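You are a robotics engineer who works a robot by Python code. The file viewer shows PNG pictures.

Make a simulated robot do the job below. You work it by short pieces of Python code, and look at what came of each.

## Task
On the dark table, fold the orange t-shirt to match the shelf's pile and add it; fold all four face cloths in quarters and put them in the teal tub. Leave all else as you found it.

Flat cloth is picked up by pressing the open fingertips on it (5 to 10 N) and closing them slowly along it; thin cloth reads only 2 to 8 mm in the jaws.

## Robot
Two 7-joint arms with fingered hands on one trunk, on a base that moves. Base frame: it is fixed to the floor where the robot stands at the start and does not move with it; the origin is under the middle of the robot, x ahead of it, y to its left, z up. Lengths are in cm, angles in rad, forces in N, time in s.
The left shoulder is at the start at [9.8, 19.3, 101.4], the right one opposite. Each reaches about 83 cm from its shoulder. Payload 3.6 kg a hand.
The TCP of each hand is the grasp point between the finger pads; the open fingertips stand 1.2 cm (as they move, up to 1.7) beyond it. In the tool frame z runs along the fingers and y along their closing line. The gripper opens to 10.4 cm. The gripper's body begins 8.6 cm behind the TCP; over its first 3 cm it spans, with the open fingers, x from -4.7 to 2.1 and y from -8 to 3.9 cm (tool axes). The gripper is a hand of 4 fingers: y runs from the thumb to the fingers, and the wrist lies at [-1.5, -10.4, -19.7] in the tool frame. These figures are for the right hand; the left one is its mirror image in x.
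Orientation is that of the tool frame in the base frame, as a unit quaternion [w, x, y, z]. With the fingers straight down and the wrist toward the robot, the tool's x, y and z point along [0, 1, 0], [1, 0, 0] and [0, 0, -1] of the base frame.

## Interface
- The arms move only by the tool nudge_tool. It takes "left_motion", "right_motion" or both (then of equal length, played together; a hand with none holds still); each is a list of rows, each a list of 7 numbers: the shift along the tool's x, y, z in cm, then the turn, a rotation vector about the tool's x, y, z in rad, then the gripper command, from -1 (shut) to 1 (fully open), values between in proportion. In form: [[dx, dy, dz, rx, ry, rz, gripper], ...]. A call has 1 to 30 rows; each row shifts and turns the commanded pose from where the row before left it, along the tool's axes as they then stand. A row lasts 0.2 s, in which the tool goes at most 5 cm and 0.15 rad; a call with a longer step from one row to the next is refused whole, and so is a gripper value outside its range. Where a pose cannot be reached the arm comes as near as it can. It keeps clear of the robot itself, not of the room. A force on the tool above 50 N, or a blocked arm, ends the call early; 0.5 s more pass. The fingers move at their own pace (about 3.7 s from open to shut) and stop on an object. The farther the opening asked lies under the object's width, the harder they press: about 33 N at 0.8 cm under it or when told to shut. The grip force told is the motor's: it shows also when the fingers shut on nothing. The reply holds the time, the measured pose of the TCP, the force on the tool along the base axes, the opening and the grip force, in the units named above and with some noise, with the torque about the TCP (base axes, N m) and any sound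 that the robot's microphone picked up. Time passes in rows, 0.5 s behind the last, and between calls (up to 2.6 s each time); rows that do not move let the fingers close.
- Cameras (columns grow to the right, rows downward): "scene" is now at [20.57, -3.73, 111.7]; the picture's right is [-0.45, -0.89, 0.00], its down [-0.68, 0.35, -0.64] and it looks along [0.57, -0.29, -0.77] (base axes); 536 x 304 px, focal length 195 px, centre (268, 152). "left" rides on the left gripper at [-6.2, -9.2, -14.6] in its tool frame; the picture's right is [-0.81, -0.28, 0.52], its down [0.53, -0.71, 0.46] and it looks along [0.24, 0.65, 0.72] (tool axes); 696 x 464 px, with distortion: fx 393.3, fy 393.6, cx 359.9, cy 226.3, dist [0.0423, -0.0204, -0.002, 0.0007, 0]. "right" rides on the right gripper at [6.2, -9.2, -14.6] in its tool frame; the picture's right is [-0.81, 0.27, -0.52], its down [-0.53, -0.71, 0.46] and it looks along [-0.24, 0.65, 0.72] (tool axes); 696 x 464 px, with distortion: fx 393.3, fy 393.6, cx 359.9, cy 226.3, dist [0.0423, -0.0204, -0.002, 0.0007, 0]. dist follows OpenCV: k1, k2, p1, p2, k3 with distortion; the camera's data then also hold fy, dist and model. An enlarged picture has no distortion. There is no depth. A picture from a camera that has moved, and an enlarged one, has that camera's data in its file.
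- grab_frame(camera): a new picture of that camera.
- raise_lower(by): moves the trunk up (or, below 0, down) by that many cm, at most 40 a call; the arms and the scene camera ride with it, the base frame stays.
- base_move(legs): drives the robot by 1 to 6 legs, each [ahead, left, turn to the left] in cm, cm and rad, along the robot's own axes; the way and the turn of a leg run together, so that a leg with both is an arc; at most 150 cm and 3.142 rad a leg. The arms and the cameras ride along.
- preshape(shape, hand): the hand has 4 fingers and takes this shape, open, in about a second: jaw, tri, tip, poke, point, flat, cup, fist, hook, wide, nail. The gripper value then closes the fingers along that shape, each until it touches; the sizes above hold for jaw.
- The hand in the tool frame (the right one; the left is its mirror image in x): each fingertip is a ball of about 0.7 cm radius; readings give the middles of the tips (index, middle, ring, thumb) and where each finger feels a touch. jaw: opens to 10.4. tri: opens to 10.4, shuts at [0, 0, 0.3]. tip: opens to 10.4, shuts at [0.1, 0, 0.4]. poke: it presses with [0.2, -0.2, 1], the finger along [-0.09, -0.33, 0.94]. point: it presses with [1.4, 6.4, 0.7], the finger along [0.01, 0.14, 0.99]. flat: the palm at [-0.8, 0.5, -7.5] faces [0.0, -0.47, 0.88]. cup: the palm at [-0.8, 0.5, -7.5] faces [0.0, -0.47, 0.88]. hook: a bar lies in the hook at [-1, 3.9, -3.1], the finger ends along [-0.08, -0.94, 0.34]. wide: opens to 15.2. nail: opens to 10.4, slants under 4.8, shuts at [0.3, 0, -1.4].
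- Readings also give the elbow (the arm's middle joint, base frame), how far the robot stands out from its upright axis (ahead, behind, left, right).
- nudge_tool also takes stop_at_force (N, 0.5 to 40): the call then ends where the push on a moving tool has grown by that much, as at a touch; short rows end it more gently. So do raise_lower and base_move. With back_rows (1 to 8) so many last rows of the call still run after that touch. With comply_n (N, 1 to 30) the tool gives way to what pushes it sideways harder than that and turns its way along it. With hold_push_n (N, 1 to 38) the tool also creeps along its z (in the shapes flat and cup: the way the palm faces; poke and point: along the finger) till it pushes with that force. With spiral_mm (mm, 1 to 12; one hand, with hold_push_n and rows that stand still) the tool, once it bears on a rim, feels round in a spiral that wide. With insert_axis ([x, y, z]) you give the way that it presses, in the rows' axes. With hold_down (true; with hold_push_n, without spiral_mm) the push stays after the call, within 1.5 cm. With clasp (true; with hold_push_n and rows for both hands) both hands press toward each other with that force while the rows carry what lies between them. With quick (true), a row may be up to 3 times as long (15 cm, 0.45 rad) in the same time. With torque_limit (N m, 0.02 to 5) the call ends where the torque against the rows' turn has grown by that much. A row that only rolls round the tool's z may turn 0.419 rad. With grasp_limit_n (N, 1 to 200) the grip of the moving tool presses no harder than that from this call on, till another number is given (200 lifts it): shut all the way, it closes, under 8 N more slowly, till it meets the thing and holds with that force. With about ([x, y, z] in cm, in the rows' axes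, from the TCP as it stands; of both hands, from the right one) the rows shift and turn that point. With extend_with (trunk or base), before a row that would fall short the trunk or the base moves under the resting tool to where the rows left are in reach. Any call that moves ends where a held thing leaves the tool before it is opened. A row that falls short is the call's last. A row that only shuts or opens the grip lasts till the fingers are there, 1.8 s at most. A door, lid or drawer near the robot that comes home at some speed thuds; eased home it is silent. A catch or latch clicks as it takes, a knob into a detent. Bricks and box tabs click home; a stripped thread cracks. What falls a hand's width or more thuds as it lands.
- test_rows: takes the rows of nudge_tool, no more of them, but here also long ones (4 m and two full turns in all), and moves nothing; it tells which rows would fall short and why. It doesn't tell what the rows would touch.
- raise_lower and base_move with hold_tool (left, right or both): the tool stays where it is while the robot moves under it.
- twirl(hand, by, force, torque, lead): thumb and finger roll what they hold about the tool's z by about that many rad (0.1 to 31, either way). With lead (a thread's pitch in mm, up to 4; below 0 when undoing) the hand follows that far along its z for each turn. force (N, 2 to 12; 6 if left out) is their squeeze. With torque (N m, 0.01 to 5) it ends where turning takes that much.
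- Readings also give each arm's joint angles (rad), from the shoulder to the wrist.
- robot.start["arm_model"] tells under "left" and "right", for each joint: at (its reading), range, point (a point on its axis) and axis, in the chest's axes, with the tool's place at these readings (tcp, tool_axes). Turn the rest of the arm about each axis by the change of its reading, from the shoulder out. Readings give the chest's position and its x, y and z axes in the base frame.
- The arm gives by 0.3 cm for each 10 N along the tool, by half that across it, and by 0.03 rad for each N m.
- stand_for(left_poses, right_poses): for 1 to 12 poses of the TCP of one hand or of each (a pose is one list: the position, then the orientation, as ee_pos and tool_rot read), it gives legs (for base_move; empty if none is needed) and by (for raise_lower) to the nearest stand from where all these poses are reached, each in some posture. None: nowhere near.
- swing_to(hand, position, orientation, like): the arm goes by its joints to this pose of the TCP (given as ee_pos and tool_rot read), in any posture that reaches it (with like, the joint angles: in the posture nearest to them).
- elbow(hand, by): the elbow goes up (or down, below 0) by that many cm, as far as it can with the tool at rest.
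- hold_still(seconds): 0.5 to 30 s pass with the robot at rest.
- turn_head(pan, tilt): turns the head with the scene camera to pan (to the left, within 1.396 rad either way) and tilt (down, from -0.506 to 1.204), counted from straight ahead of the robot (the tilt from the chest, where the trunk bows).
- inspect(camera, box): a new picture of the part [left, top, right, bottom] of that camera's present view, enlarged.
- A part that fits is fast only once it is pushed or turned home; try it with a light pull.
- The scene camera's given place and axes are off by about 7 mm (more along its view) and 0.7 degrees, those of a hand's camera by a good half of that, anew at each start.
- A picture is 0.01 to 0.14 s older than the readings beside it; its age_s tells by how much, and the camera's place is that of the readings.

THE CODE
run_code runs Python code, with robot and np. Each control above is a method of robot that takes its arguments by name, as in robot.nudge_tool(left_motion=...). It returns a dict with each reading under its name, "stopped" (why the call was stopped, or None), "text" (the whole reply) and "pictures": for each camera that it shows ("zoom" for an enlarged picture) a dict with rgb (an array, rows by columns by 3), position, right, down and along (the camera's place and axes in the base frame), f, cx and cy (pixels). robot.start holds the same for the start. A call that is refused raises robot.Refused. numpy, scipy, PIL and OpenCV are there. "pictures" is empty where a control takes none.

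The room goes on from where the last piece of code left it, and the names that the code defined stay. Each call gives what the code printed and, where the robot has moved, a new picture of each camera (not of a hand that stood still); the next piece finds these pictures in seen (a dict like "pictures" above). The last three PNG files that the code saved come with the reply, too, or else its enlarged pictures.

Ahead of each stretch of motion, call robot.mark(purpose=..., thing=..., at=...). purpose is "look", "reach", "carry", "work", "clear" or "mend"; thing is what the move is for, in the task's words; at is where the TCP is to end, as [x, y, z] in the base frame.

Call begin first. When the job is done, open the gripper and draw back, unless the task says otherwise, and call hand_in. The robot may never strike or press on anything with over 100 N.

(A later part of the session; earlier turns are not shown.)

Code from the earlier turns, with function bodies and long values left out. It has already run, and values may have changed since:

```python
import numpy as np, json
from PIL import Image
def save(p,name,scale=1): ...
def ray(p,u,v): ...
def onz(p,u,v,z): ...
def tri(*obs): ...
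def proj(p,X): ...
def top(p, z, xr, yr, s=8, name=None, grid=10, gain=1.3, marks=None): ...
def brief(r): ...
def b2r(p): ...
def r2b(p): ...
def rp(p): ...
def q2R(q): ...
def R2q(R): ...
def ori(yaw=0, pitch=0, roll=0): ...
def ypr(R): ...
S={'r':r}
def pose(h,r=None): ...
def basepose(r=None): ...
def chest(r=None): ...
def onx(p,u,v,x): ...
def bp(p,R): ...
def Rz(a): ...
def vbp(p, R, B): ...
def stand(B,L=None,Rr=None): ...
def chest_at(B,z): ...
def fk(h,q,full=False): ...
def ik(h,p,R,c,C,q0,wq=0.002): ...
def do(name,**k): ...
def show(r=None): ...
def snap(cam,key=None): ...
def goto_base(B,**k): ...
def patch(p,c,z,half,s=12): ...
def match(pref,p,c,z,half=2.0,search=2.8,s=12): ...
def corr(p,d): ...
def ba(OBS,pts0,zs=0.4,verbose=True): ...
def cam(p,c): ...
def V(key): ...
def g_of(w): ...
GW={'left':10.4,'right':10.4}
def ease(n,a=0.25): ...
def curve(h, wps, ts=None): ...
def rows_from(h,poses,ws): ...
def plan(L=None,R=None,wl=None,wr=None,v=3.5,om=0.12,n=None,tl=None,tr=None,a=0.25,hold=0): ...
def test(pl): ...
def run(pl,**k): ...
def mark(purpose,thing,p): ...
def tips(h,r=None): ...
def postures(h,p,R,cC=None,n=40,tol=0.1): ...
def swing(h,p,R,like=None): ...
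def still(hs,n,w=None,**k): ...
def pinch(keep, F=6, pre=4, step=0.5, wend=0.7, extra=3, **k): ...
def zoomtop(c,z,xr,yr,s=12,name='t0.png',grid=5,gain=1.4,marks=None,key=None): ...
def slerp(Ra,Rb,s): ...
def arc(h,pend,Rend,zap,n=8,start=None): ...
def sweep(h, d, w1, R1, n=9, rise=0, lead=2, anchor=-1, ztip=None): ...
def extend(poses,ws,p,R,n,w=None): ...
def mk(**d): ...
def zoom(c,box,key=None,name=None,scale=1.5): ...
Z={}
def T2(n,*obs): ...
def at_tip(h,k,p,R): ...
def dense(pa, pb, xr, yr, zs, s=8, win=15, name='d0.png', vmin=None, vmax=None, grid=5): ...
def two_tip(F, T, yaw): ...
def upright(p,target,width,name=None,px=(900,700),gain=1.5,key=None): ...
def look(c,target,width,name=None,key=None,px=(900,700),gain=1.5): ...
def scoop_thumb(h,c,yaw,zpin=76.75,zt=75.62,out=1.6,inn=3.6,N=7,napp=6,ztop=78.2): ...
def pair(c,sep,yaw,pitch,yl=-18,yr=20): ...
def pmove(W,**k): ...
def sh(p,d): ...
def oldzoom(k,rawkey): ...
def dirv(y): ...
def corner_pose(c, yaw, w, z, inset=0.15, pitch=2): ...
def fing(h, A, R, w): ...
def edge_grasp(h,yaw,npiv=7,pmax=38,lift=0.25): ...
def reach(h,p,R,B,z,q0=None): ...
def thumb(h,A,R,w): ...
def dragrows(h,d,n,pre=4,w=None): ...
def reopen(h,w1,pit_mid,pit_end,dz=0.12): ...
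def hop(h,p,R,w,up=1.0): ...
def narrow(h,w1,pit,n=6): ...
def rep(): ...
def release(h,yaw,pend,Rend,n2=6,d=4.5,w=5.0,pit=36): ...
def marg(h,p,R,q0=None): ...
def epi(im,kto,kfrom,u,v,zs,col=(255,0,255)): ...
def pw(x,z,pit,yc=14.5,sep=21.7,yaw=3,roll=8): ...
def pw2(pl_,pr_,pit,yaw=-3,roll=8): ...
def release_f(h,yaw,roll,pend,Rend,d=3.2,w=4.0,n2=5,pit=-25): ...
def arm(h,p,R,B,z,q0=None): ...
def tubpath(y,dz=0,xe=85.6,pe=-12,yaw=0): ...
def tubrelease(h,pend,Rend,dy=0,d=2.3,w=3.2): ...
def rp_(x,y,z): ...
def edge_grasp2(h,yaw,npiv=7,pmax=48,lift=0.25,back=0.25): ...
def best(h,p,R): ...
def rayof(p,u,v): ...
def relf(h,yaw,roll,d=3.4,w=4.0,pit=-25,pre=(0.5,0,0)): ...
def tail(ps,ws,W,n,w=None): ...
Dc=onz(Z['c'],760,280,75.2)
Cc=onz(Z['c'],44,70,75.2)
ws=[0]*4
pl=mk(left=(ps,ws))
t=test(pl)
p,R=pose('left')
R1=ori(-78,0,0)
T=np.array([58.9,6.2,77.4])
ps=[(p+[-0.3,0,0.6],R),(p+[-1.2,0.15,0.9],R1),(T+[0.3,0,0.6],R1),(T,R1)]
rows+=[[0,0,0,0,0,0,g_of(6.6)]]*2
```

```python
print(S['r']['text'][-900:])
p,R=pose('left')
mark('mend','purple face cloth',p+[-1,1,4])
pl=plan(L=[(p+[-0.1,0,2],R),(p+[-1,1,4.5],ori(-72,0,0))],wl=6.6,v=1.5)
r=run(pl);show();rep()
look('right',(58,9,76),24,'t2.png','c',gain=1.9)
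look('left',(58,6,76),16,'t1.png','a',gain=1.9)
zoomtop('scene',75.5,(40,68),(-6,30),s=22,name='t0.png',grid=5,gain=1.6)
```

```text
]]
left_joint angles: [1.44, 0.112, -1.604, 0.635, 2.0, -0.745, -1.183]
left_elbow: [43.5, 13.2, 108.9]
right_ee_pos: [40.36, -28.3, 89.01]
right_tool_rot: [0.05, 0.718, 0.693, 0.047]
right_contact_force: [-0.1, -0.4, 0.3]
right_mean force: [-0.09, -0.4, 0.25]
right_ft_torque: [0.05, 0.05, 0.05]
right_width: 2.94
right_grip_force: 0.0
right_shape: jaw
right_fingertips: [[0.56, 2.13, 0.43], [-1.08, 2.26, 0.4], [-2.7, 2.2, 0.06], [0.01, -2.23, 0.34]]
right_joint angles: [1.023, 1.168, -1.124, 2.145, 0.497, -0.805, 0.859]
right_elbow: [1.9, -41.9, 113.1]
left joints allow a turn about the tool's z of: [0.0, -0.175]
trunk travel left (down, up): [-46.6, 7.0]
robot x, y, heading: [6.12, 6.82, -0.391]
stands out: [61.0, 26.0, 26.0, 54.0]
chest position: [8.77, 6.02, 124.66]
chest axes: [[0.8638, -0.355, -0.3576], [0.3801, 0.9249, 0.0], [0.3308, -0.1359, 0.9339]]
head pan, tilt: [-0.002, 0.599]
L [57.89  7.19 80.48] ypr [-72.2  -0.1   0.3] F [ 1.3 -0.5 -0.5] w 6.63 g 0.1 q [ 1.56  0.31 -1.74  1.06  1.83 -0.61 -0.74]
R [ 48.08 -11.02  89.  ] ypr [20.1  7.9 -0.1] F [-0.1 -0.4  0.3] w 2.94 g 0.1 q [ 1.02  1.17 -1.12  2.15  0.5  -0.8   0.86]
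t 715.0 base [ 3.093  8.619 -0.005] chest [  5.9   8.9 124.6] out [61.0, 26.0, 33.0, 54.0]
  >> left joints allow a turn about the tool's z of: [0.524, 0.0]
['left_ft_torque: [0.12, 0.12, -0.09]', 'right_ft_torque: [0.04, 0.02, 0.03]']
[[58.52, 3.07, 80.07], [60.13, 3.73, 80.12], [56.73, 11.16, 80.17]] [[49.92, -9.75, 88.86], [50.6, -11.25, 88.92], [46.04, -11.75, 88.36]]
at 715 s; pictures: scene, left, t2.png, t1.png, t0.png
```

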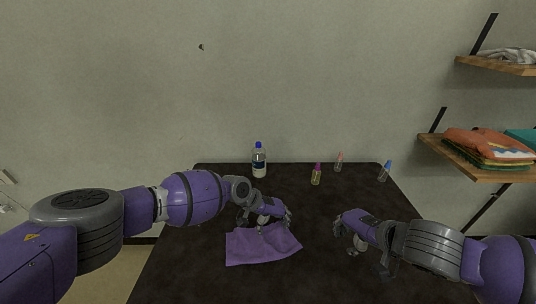

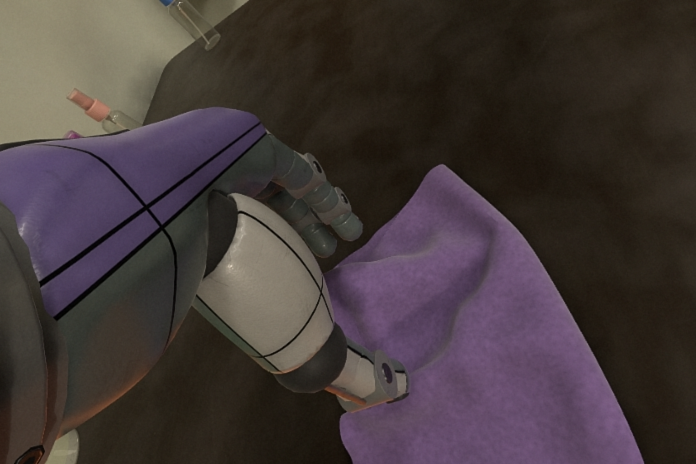

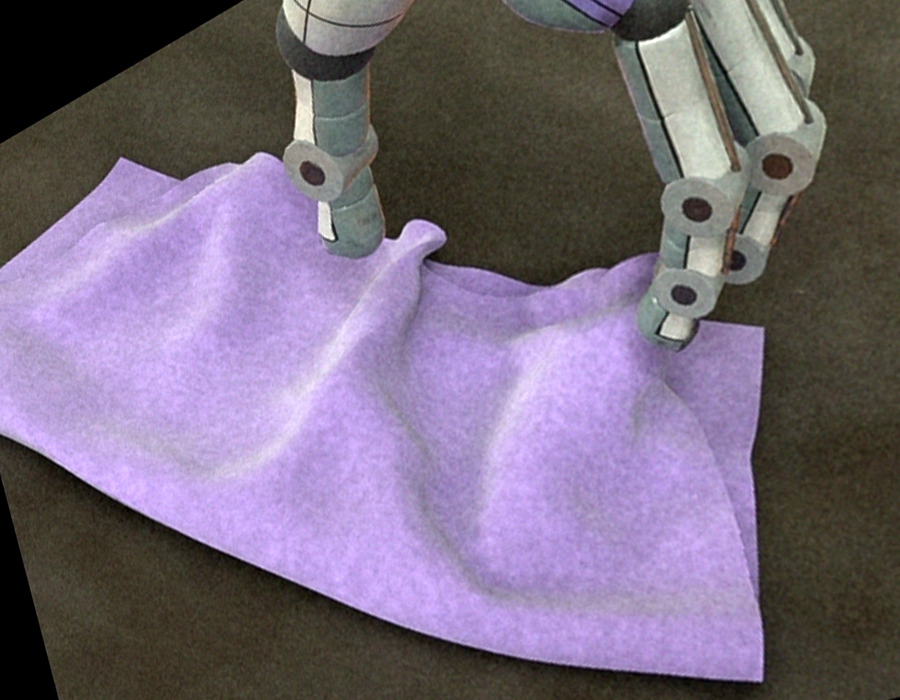

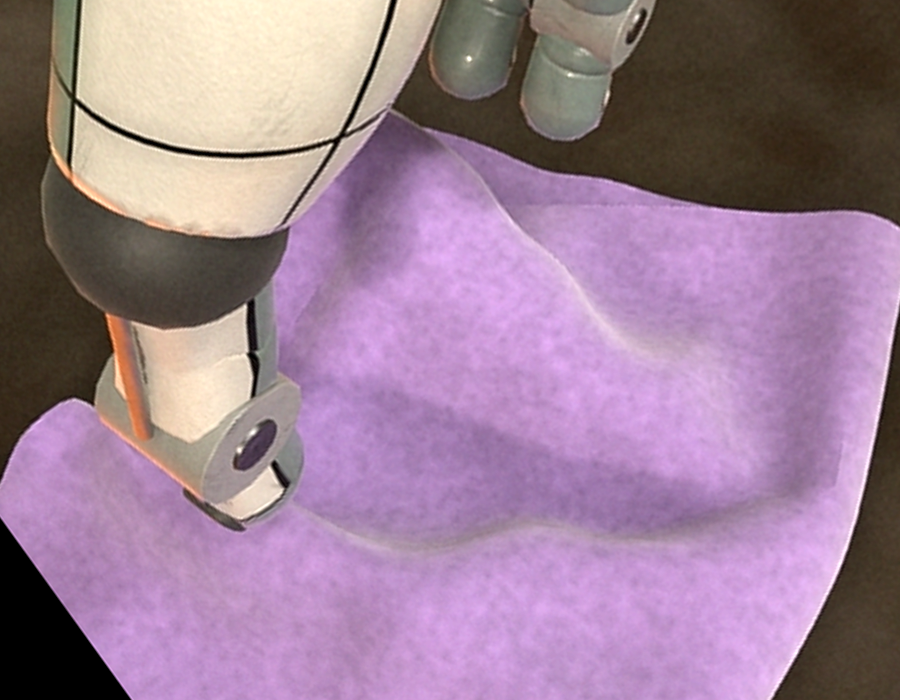

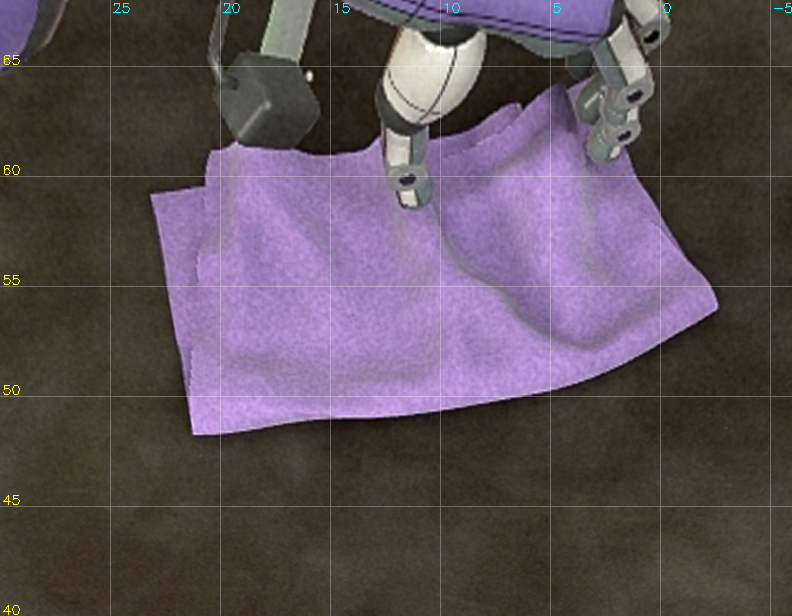

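```python
mark('mend','purple face cloth',(59,20,82))
pl=plan(L=[((57.5,13,83),ori(-45,-5,0)),((59.5,20.3,81.5),ori(-12,-15,0))],R=[((53,-5,87),ori(24,0,0)),((59,1.5,82),ori(28,-12,0))],wl=3.6,wr=3.4,v=3.0)
t=test(pl)
if 'short' not in t:
    r=run(pl);show();rep()
    look('right',(61,5,76),13,'t2.png','c',gain=1.9)
    look('left',(60,19,76),13,'t1.png','a',gain=1.9)
    look('scene',(59,12,76),26,'t0.png','b',gain=1.7)
```

```text
test(12 rows): every row is in reach
left fingertips at the last pose, as now bent (base frame): [[65.5, -6.2, 80.1], [66.5, -4.8, 80.1], [67.6, -3.5, 80.5], [59.4, -1.4, 82.3]]
right fingertips at the last pose, as now bent (base frame): [[57.2, -20.0, 81.2], [57.4, -21.7, 81.2], [57.6, -23.3, 81.5], [52.9, -21.1, 82.2]]
L [59.49 20.28 81.59] ypr [-11.8 -15.1   0.2] F [ 1.1 -0.5 -0.4] w 3.61 g 0.0 q [ 1.79  0.45 -2.05  1.27  1.26 -0.74  0.87]
R [59.02  1.46 82.06] ypr [ 28.1 -11.8   0. ] F [-0.2  0.1 -0.4] w 3.25 g 0.0 q [ 1.34  0.44 -1.26  1.29  0.9  -1.04  0.35]
t 717.9 base [ 3.093  8.619 -0.005] chest [  5.9   8.9 124.7] out [64.0, 26.0, 38.0, 38.0]
  >> left joints allow a turn about the tool's z of: [1.047, -1.396]
  >> right joints allow a turn about the tool's z of: [1.745, -0.873]
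['left_ft_torque: [0.14, 0.09, -0.01]', 'right_ft_torque: [-0.02, -0.01, 0.0]']
[[61.63, 19.19, 80.59], [61.96, 20.89, 80.51], [56.96, 20.82, 81.99]] [[60.68, 3.08, 81.22], [61.59, 1.51, 81.18], [56.82, 0.32, 82.3]]
at 718 s; pictures: scene, right, left, t2.png, t1.png, t0.png
```

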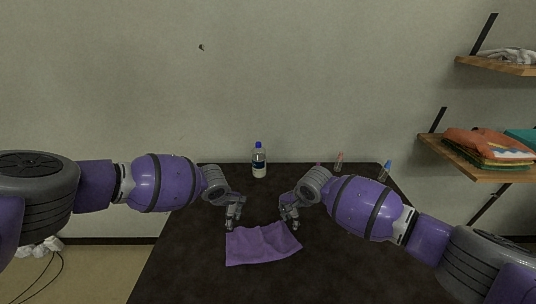

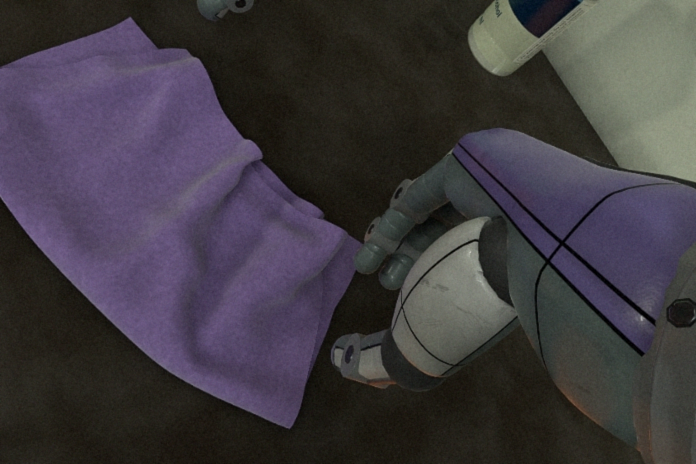

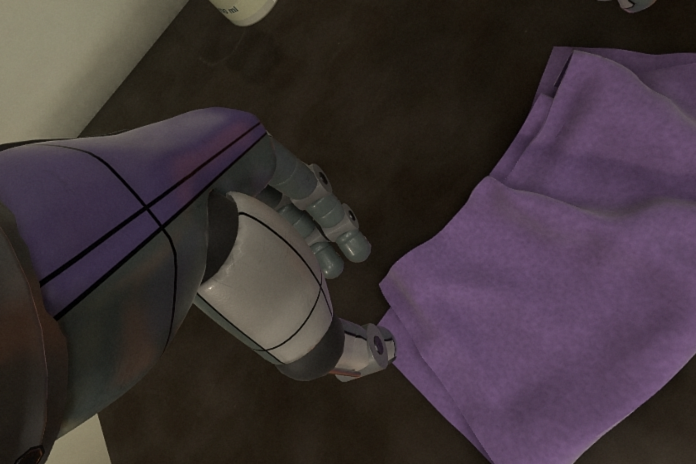

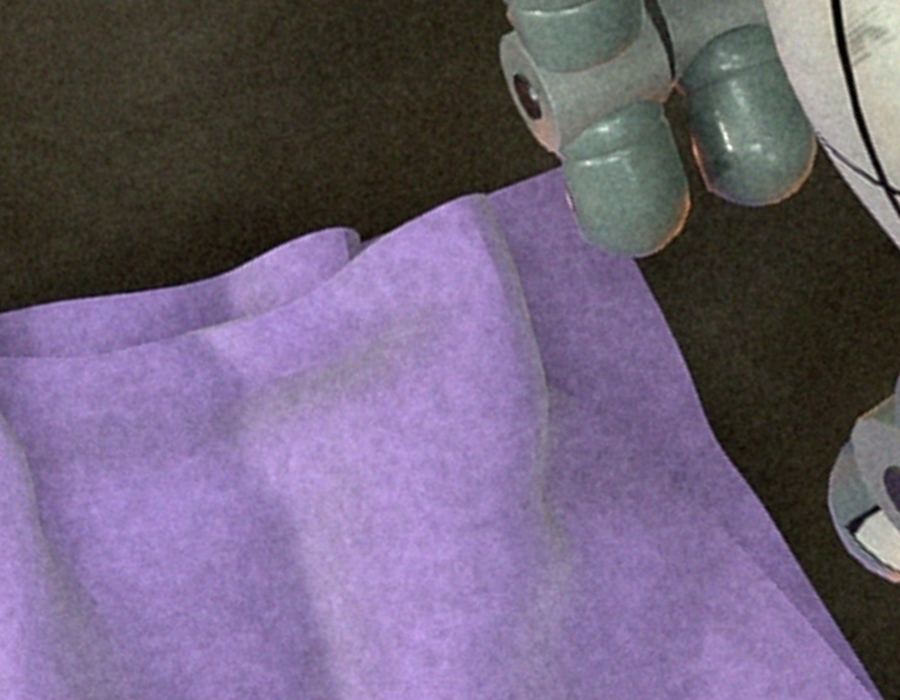

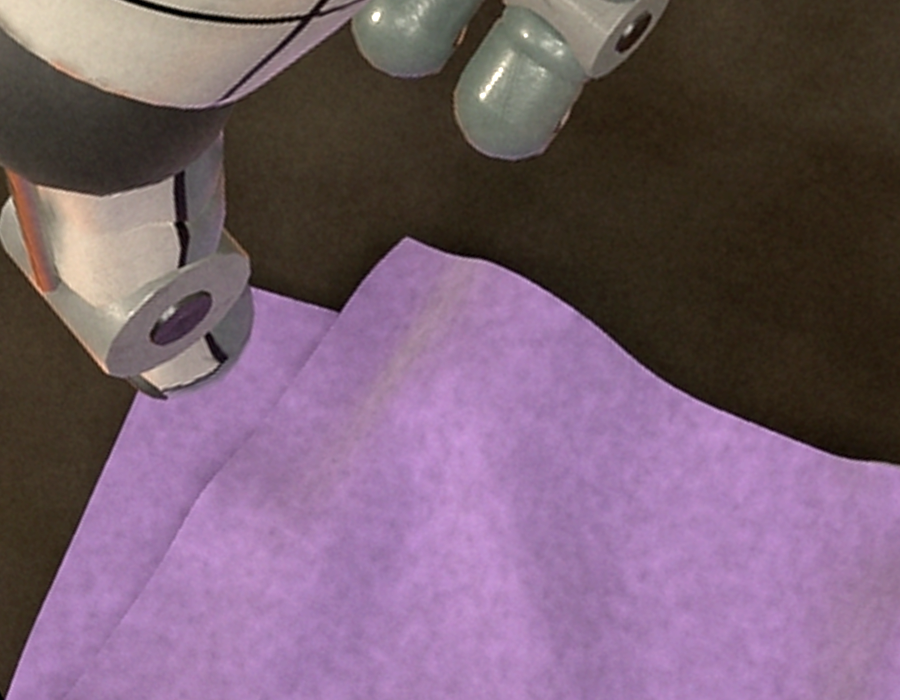

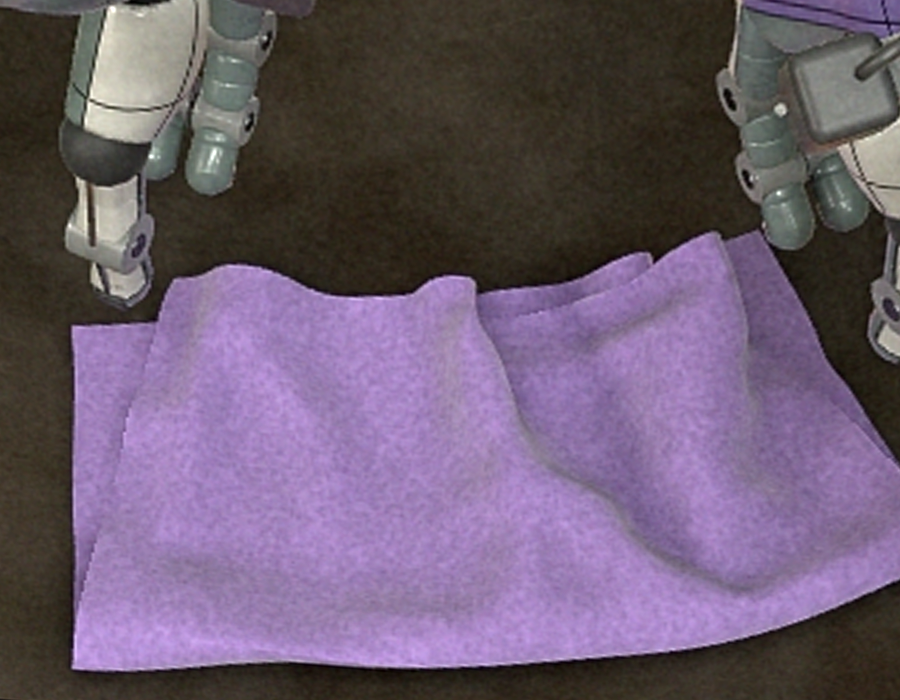

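```python
T2('B',('b',174,279,1),('a',406,237,1));T2('Bcrest',('b',235,265,1),('a',505,267,1));T2('Atop',('b',712,233,1),('c',475,194,1));T2('botridge',('b',640,252,1),('c',340,228,1))
print('C',onz(Z['b'],72,326,75.2),'D',onz(Z['b'],762,231,75.2))
look('right',(60,19,76),12,'t2.png','c2',gain=1.9)
im=Z['c2']['rgb'].copy()
for (u,v),col in (((406,237),(255,0,0)),((470,258),(0,255,0)),((530,282),(0,255,255)),((600,335),(255,255,0)),((680,390),(255,0,255)),((340,312),(255,255,255))):
    im=epi(im,'c2','a',u,v,np.arange(75,78.6,0.5),col)
Image.fromarray(im).save('t2.png')
look('left',(61,5,76),12,'t1.png','a2',gain=1.9)
```

```text
B [61.78 20.69 74.52] [0.09, 0.09]
Bcrest [61.63 18.8  75.72] [0.16, 0.16]
Atop [62.55  4.73 77.81] [0.02, 0.02]
botridge [62.67  6.72 76.41] [0.01, 0.01]
C [59.357 23.211 75.2  ] D [64.635  3.047 75.2  ]
at 718 s; pictures: t2.png, t1.png
```

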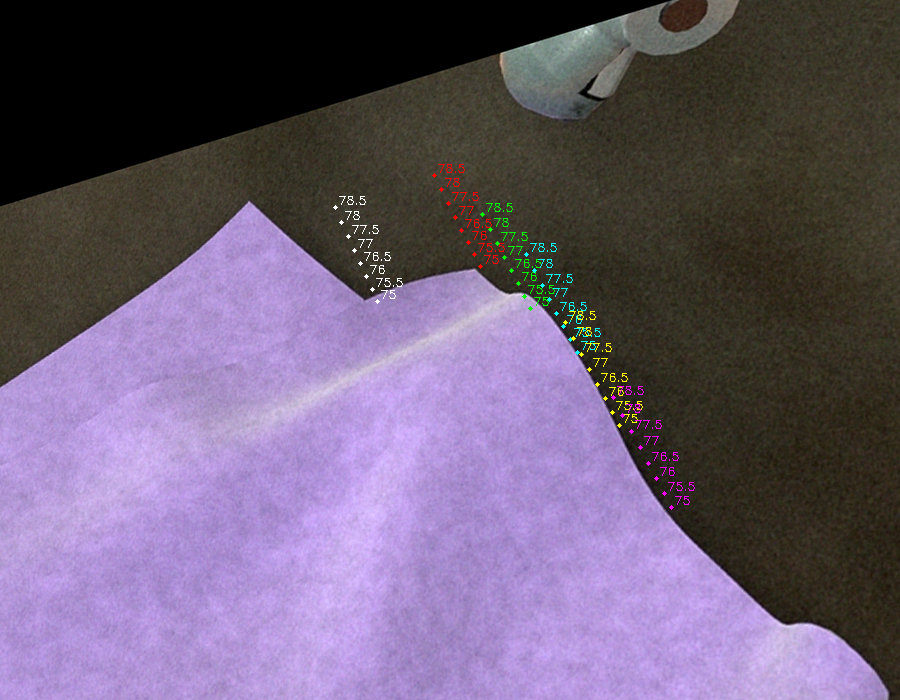

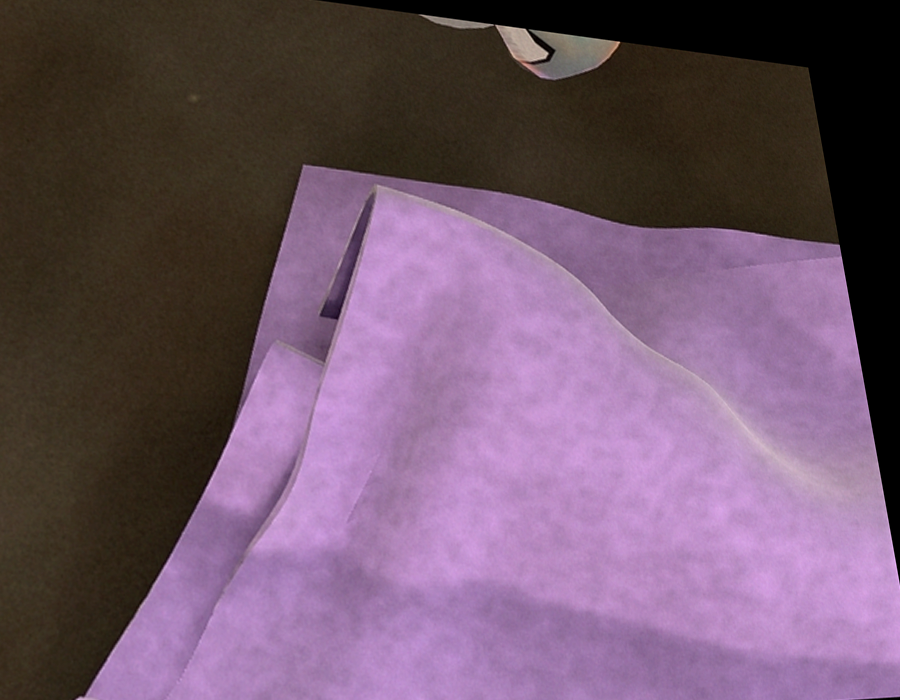

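```python
Th=np.array([59.25,18.95,76.28])
def scoop(h,Th,yaw,path,roll=0):
    # path: (distance ahead of the thumb, finger height); the thumb stays at Th
    ps=[];ws=[]
    for dx,z in path:
        pit=np.degrees(np.arctan2(z+0.06-Th[2],dx));w=np.hypot(dx,z-Th[2])-1.5;R=ori(yaw,pit,roll)
        ps.append((thumb(h,Th,R,max(w,0.25)),R));ws.append(w if w>1.15 else 0)
    return ps,ws
ps,ws=scoop('left',Th,0,[(3.8,75.72)])
mark('mend','purple face cloth',ps[0][0])
pl=plan(L=[(ps[0][0]+[0,0.1,1.8],ps[0][1]),ps[0]],R=[((57,-3,86),ori(22,-5,12)),((55,-5,92),ori(15,0,30))],wl=ws[0],wr=2.8,v=2.2)
t=test(pl)
if 'short' not in t:
    r=run(pl,stop_at_force=12);show();rep()
    look('left',(60.5,19,76),9,'t1.png','a',gain=1.9)
    look('right',(60.5,19,76),12,'t2.png','c',gain=1.9)
```

```text
test(9 rows): every row is in reach
left fingertips at the last pose, as now bent (base frame): [[65.8, -7.0, 75.6], [66.5, -5.4, 75.6], [67.2, -3.9, 76.0], [61.4, -4.5, 76.4]]
right fingertips at the last pose, as now bent (base frame): [[51.5, -24.9, 92.0], [51.4, -26.3, 91.1], [51.2, -27.9, 90.6], [46.6, -24.8, 91.7]]
L [61.22 18.94 76.44] ypr [-0.  -7.3  0.1] F [1.4 0.2 1.5] w 2.37 g 0.0 q [ 1.67  0.35 -2.08  1.17  0.91 -0.69  1.35]
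R [54.95 -4.96 92.06] ypr [15.1  0.2 29.7] F [ 1.1 -0.3  0. ] w 2.78 g 0.0 q [ 1.14  0.92 -0.98  1.72  1.31 -0.76  0.48]
t 723.6 base [ 3.093  8.619 -0.005] chest [  5.9   8.9 124.6] out [65.0, 26.0, 36.0, 50.0]
  >> left_touch: [[-0.98, 1.85, 1.2], -, -, -]
  >> left joints allow a turn about the tool's z of: [0.349, -1.047]
  >> right joints allow a turn about the tool's z of: [2.967, -1.745]
['left_ft_torque: [0.09, 0.06, 0.03]', 'left_touch: [[-0.98, 1.85, 1.2], -, -, -]', 'right_ft_torque: [0.09, 0.13, 0.13]']
[[62.94, 18.38, 75.8], [62.98, 20.08, 75.78], [59.31, 18.99, 76.32]] [[56.7, -3.7, 92.04], [57.26, -5.22, 91.12], [52.82, -5.38, 91.72]]
at 724 s; pictures: scene, right, left, t1.png, t2.png
```

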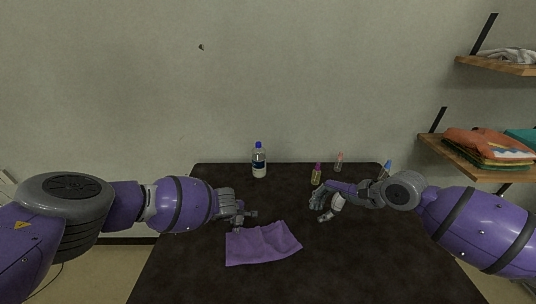

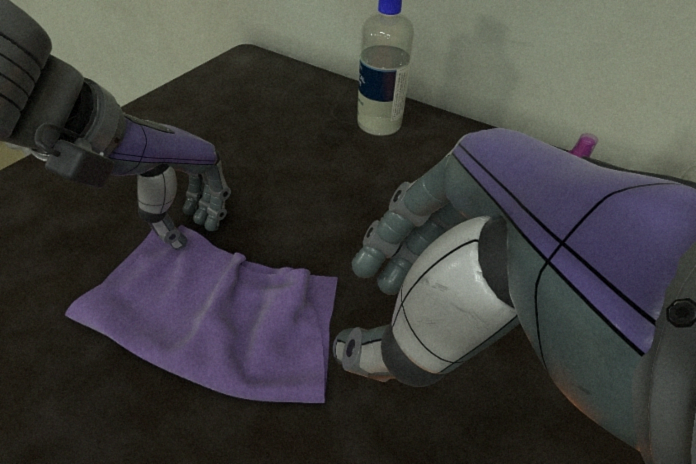

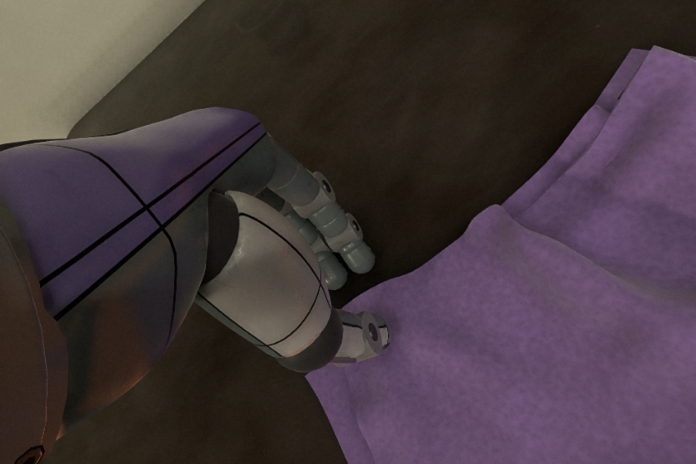

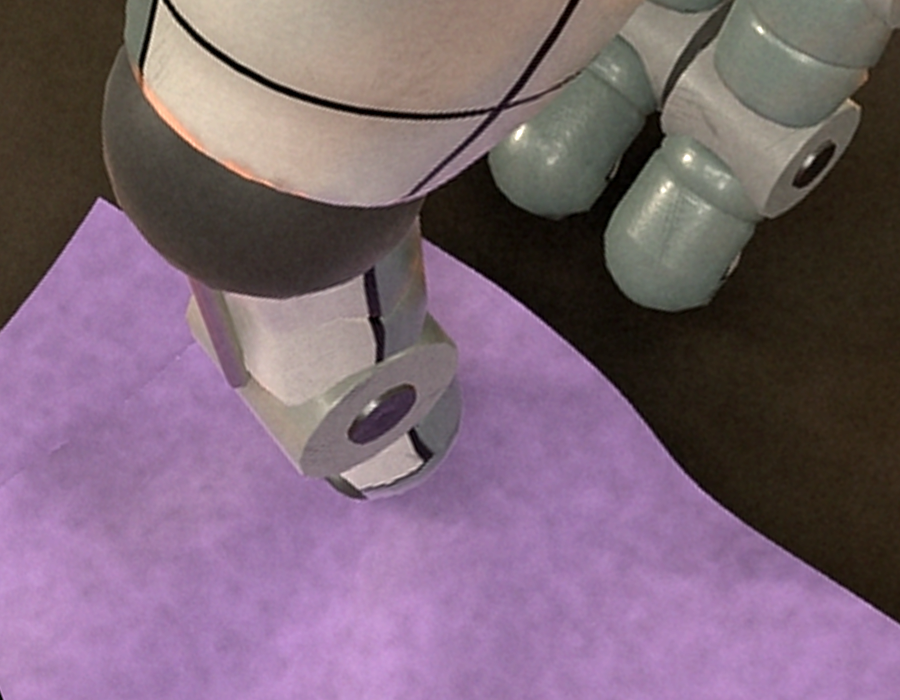

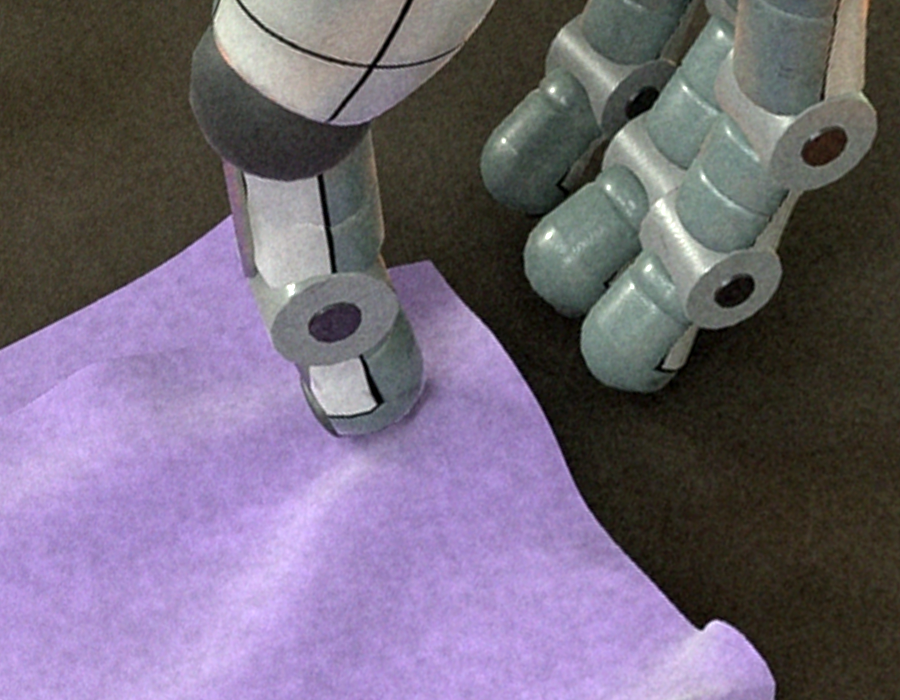

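```python
Th=np.array([59.3,18.97,76.2])
ps,ws=scoop('left',Th,0,[(3.7,75.8),(3.2,75.85),(2.75,75.95),(2.25,76.2),(1.85,76.4),(1.75,76.45),(1.75,76.45),(1.75,76.45)])
print(np.round(ws,2))
r=run(mk(left=(ps,ws)),grasp_limit_n=18);show();rep()
p,R=pose('left')
pl=plan(L=[(p+[0,0.2,1.5],ori(0,0)),(p+[-0.8,0.5,4.5],ori(-3,-10))],wl=0,v=1.3)
r=run(pl);show()
look('left',(59,19,79),11,'t1.png','a',gain=1.9)
look('right',(59,17,78),18,'t2.png','c',gain=1.9)
```

```text
[2.22 1.72 1.26 0.   0.   0.   0.   0.  ]
STOPPED: stopped in row 7 (left hand): the held thing left the tool; the commanded pose is now the measured one
L [60.05 18.95 76.59] ypr [-0.1  9.7 -0. ] F [ 1.2 -0.3 -0.5] w 0.68 g 0.0 q [ 1.57  0.47 -2.03  1.42  0.21 -0.86  1.85]
R [54.97 -4.98 92.03] ypr [15.1  0.2 29.7] F [ 1.1 -0.5  0.2] w 2.78 g 0.0 q [ 1.14  0.92 -0.98  1.72  1.31 -0.76  0.48]
t 725.2 base [ 3.102  8.622 -0.005] chest [  5.9   8.9 124.6] out [62.0, 26.0, 39.0, 50.0]
  >> left joints allow a turn about the tool's z of: [1.92, -1.745]
  >> stopped in row 7 (left hand): the held thing left the tool; the commanded pose is now the measured one
['left_ft_torque: [0.07, 0.06, 0.01]', 'right_ft_torque: [0.1, 0.13, 0.14]']
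[[61.1, 18.33, 76.44], [61.01, 20.1, 76.45], [59.56, 18.9, 76.38]] [[56.72, -3.73, 92.01], [57.28, -5.24, 91.09], [52.84, -5.41, 91.69]]
L [59.2  19.46 81.15] ypr [ -2.8 -10.    0.1] F [ 1.2 -0.6 -0.4] w 0.0 g 2.7 q [ 1.8   0.45 -2.1   1.38  1.   -0.76  1.29]
R [54.97 -4.97 92.02] ypr [15.1  0.2 29.7] F [ 1.  -0.6  0.2] w 2.78 g 0.1 q [ 1.14  0.92 -0.98  1.72  1.31 -0.76  0.48]
t 727.5 base [ 3.093  8.619 -0.005] chest [  5.9   8.9 124.7] out [62.0, 26.0, 38.0, 50.0]
  >> left joints allow a turn about the tool's z of: [0.349, -1.396]
at 732 s; pictures: scene, left, t1.png, t2.png
```

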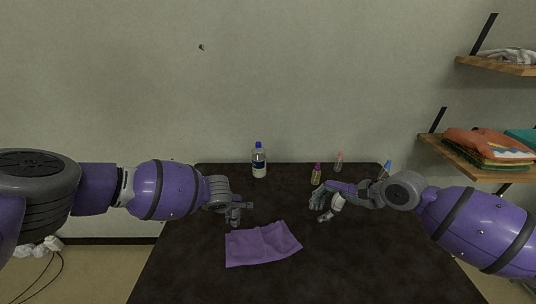

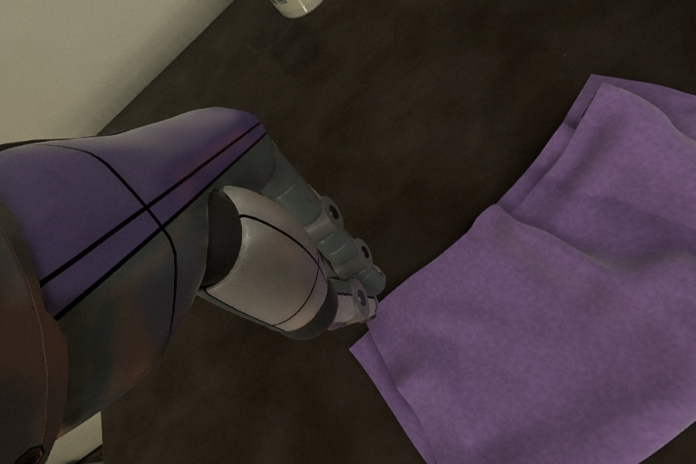

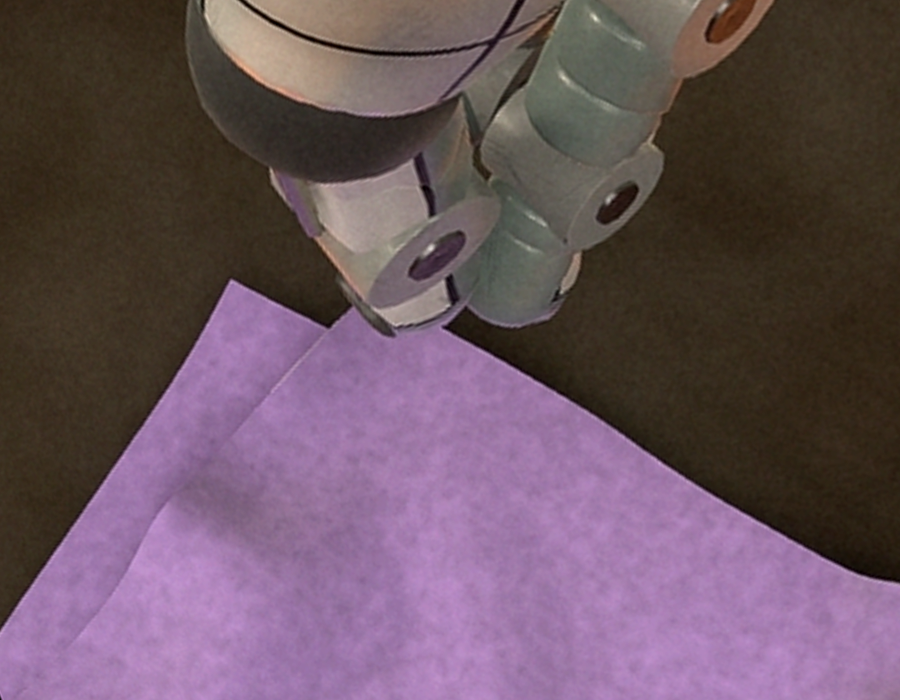

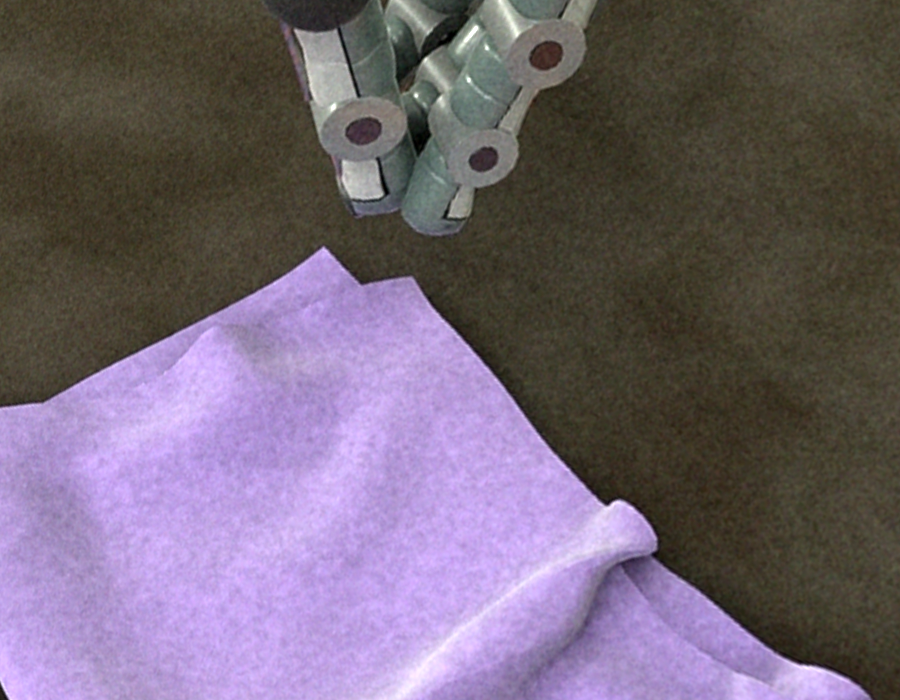

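```python
zoomtop('scene',75.5,(40,68),(-6,30),s=22,name='t0.png',grid=5,gain=1.6)
T=np.array([55.4,10.45,77.3]);R=ori(100,0,0)
mark('reach','purple face cloth',T)
pl=plan(L=[((58,25,86),ori(-6,0,0)),((54,34,96),ori(-10,10,-5))],R=[((55.2,5,85),ori(70,0,8)),(T+[0,-0.3,3],R),(T,R)],wl=3.0,wr=5.3,v=3.0,om=0.14)
t=test(pl)
if 'short' not in t:
    r=run(pl);show();rep()
    look('right',(55.4,10.4,76),24,'t2.png','c',gain=1.9)
    look('left',(55.4,10.4,76),24,'t1.png','a',gain=1.9)
```

```text
test(16 rows): every row is in reach
left fingertips at the last pose, as now bent (base frame): [[62.9, 10.3, 95.5], [63.8, 11.9, 95.5], [64.8, 13.3, 95.7], [62.6, 11.4, 95.5]]
right fingertips at the last pose, as now bent (base frame): [[55.1, -9.0, 76.9], [56.8, -9.4, 76.9], [58.4, -9.7, 77.2], [54.8, -13.3, 77.0]]
L [54.04 33.97 95.94] ypr [-9.9  9.9 -5.4] F [ 1.3 -0.2 -0.3] w 3.04 g 0.0 q [ 2.11  1.23 -2.14  2.02  0.68 -0.57  1.18]
R [55.37 10.49 77.32] ypr [99.8  0.1  0.1] F [-0.3  0.3  0. ] w 5.04 g 0.1 q [ 1.32  0.1  -1.13  0.66  1.59 -1.14 -1.47]
t 739.3 base [ 3.093  8.619 -0.005] chest [  5.9   8.9 124.7] out [61.0, 26.0, 55.0, 27.0]
  >> left joints allow a turn about the tool's z of: [0.349, -2.443]
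  >> right joints allow a turn about the tool's z of: [2.967, -0.175]
['left_ft_torque: [0.07, 0.09, -0.04]', 'right_ft_torque: [-0.03, 0.01, 0.0]']
[[56.14, 32.93, 96.02], [56.39, 34.63, 95.79], [51.95, 34.43, 95.21]] [[54.16, 13.7, 76.91], [55.86, 14.05, 76.93], [55.96, 7.1, 76.97]]
at 739 s; pictures: scene, right, left, t0.png, t2.png, t1.png
```

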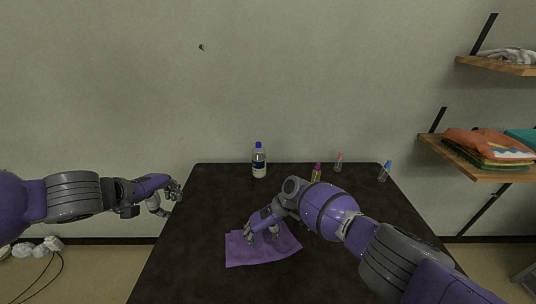

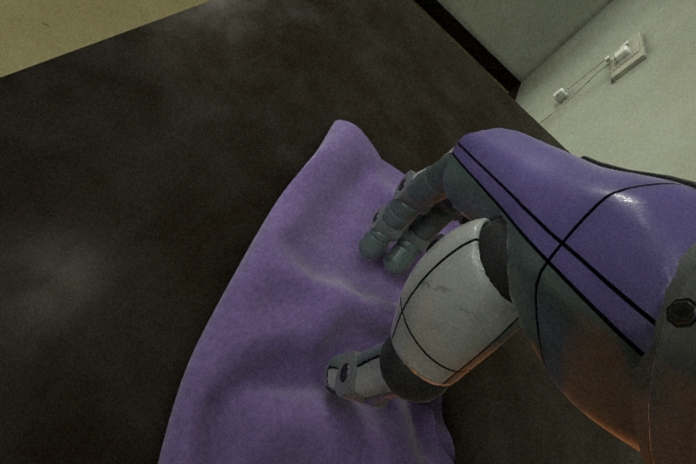

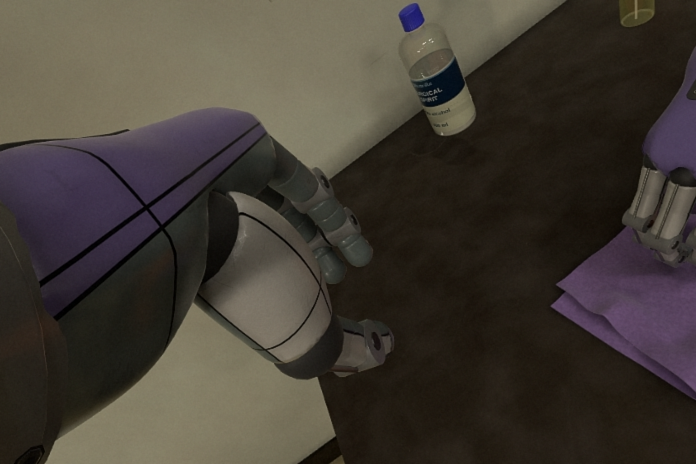

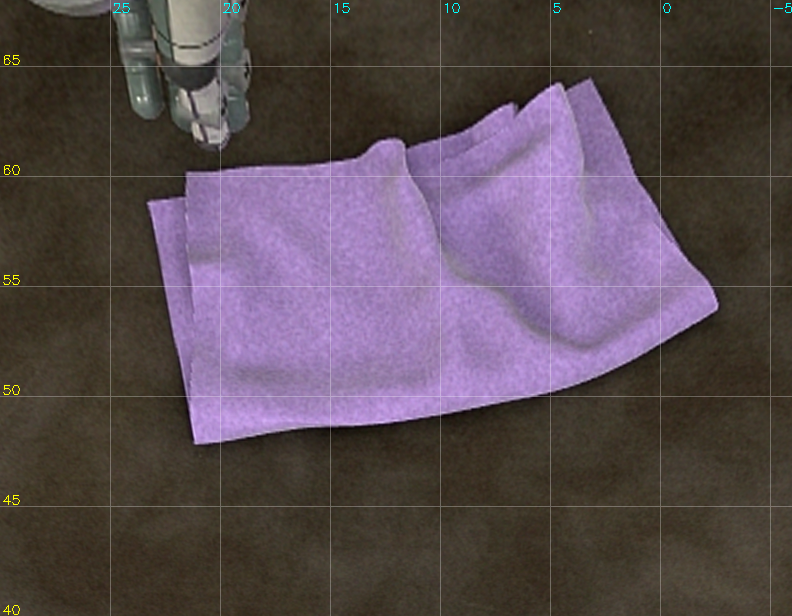

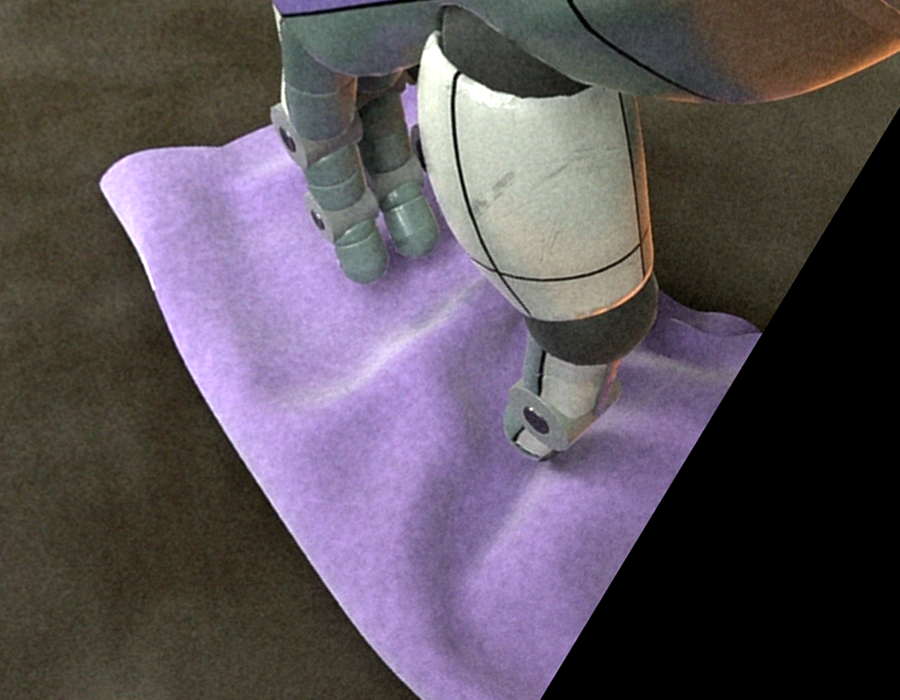

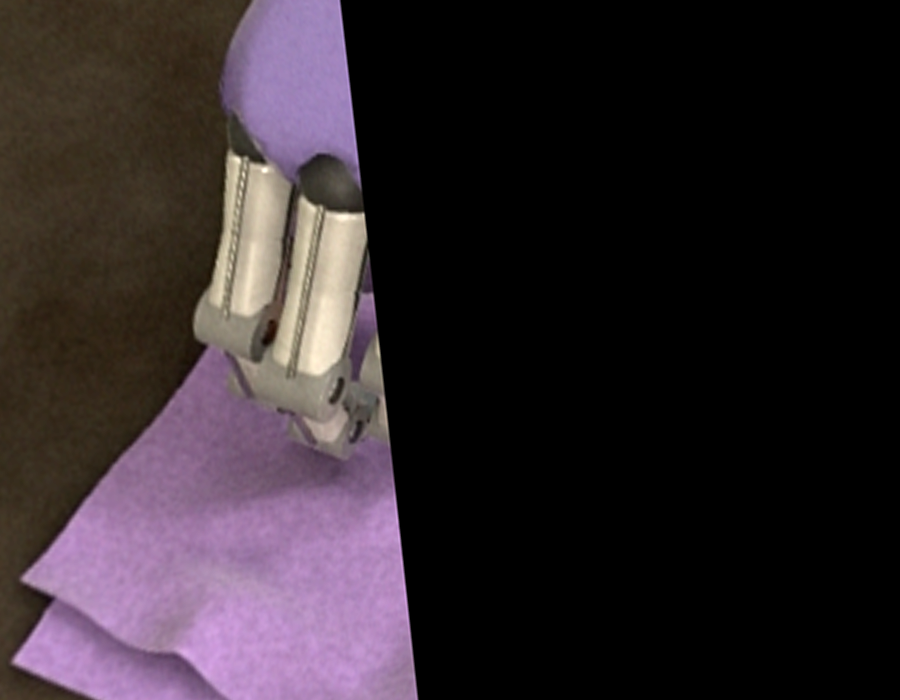

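```python
mark('work','purple face cloth',(55.4,10.45,76.2))
g=g_of(5.3)
r=do('nudge_tool',right_motion=[[0,0,0.45,0,0,0,g],[0,0,0.35,0,0,0,g]]+[[0,0,0.12,0,0,0,g]]*5,stop_at_force=6);show();rep()
```

```text
STOPPED: stopped in row 7 (right hand): the force on the tool changed by as much as was asked; the commanded pose now lies on the row's line, as far along as the tool got
L [54.02 34.   95.91] ypr [-9.9  9.9 -5.4] F [ 1.2 -0.3 -0.3] w 3.04 g 0.0 q [ 2.11  1.23 -2.14  2.02  0.68 -0.56  1.18]
R [55.44 10.52 76.29] ypr [99.8 -0.   0.1] F [0.1 0.3 1.3] w 5.33 g 0.1 q [ 1.31  0.06 -1.12  0.57  1.59 -1.14 -1.53]
t 741.4 base [ 3.102  8.622 -0.005] chest [  5.9   8.9 124.7] out [61.0, 26.0, 55.0, 26.0]
  >> right joints allow a turn about the tool's z of: [2.967, 0.0]
  >> stopped in row 7 (right hand): the force on the tool changed by as much as was asked; the commanded pose now lies on the row's line, as far along as the tool got
['left_ft_torque: [0.07, 0.08, -0.03]', 'right_ft_torque: [-0.02, 0.02, 0.02]']
[[56.13, 32.95, 95.99], [56.38, 34.66, 95.76], [51.93, 34.45, 95.18]] [[54.23, 13.73, 75.87], [55.94, 14.08, 75.9], [56.05, 7.04, 76.0]]
at 741 s; pictures: scene, right
```

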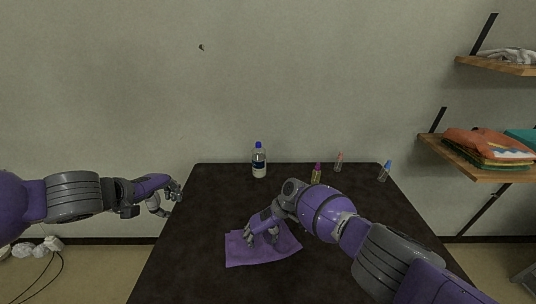

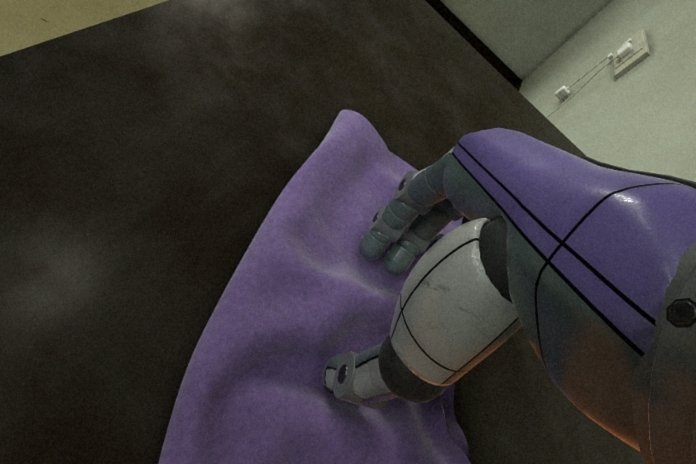

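```python
p,R=pose('right');R1=ori(100,0.8,0);T=p+[0,0,-0.17]
ws=[5.3]+list(np.linspace(5.3,1.2,10)[1:])+[0]*4
r=run(mk(right=([(T,R1)]*len(ws),ws)),grasp_limit_n=14);show();rep()
look('scene',(55.4,10.4,76),30,'t0.png','b',gain=1.7)
if not r['stopped'] and r['right_width']>0.3:
    pl=plan(R=[(T+[-0.3,0,4],R1),(T+[-1.5,0,13],ori(96,-3,0))],wr=0,v=2.0)
    r=run(pl);show()
    look('scene',(54,10.4,82),24,'t1.png','b',gain=1.7)
    look('left',(54,10.4,82),24,'t2.png','a',gain=1.9)
```

```text
L [54.01 34.   95.91] ypr [-9.9  9.9 -5.4] F [ 1.3 -0.5 -0.4] w 3.04 g 0.0 q [ 2.11  1.23 -2.14  2.02  0.68 -0.56  1.18]
R [55.48 10.48 76.2 ] ypr [100.1   0.9  -0.1] F [ 0.1 -0.3  3.7] w 0.78 g 14.5 q [ 1.31  0.05 -1.11  0.55  1.61 -1.14 -1.56]
t 745.6 base [ 3.093  8.619 -0.005] chest [  5.9   8.9 124.7] out [61.0, 26.0, 55.0, 26.0]
  >> left_mean force: [0.94, -0.78, -0.34]
  >> right_mean force: [0.08, 0.17, 2.98]
  >> right joints allow a turn about the tool's z of: [2.967, 0.0]
['left_ft_torque: [0.09, 0.07, -0.02]', 'right_ft_torque: [0.07, 0.07, 0.03]']
[[56.12, 32.95, 95.99], [56.37, 34.66, 95.76], [51.92, 34.45, 95.18]] [[54.71, 11.38, 75.87], [56.38, 11.52, 75.96], [55.44, 9.98, 76.06]]
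L [54.03 34.   95.9 ] ypr [-9.9  9.9 -5.4] F [ 1.2 -0.3 -0.4] w 3.04 g 0.0 q [ 2.11  1.23 -2.14  2.02  0.68 -0.56  1.18]
R [53.9  10.51 88.98] ypr [96.1 -3.   0.2] F [-0.4  0.  -0.4] w 0.73 g 14.2 q [ 1.41  0.32 -1.16  1.24  1.5  -1.24 -0.95]
t 747.7 base [ 3.102  8.622 -0.005] chest [  5.9   8.9 124.7] out [59.0, 26.0, 55.0, 34.0]
  >> right joints allow a turn about the tool's z of: [2.443, -0.873]
at 749 s; pictures: scene, right, t0.png, t1.png, t2.png
```

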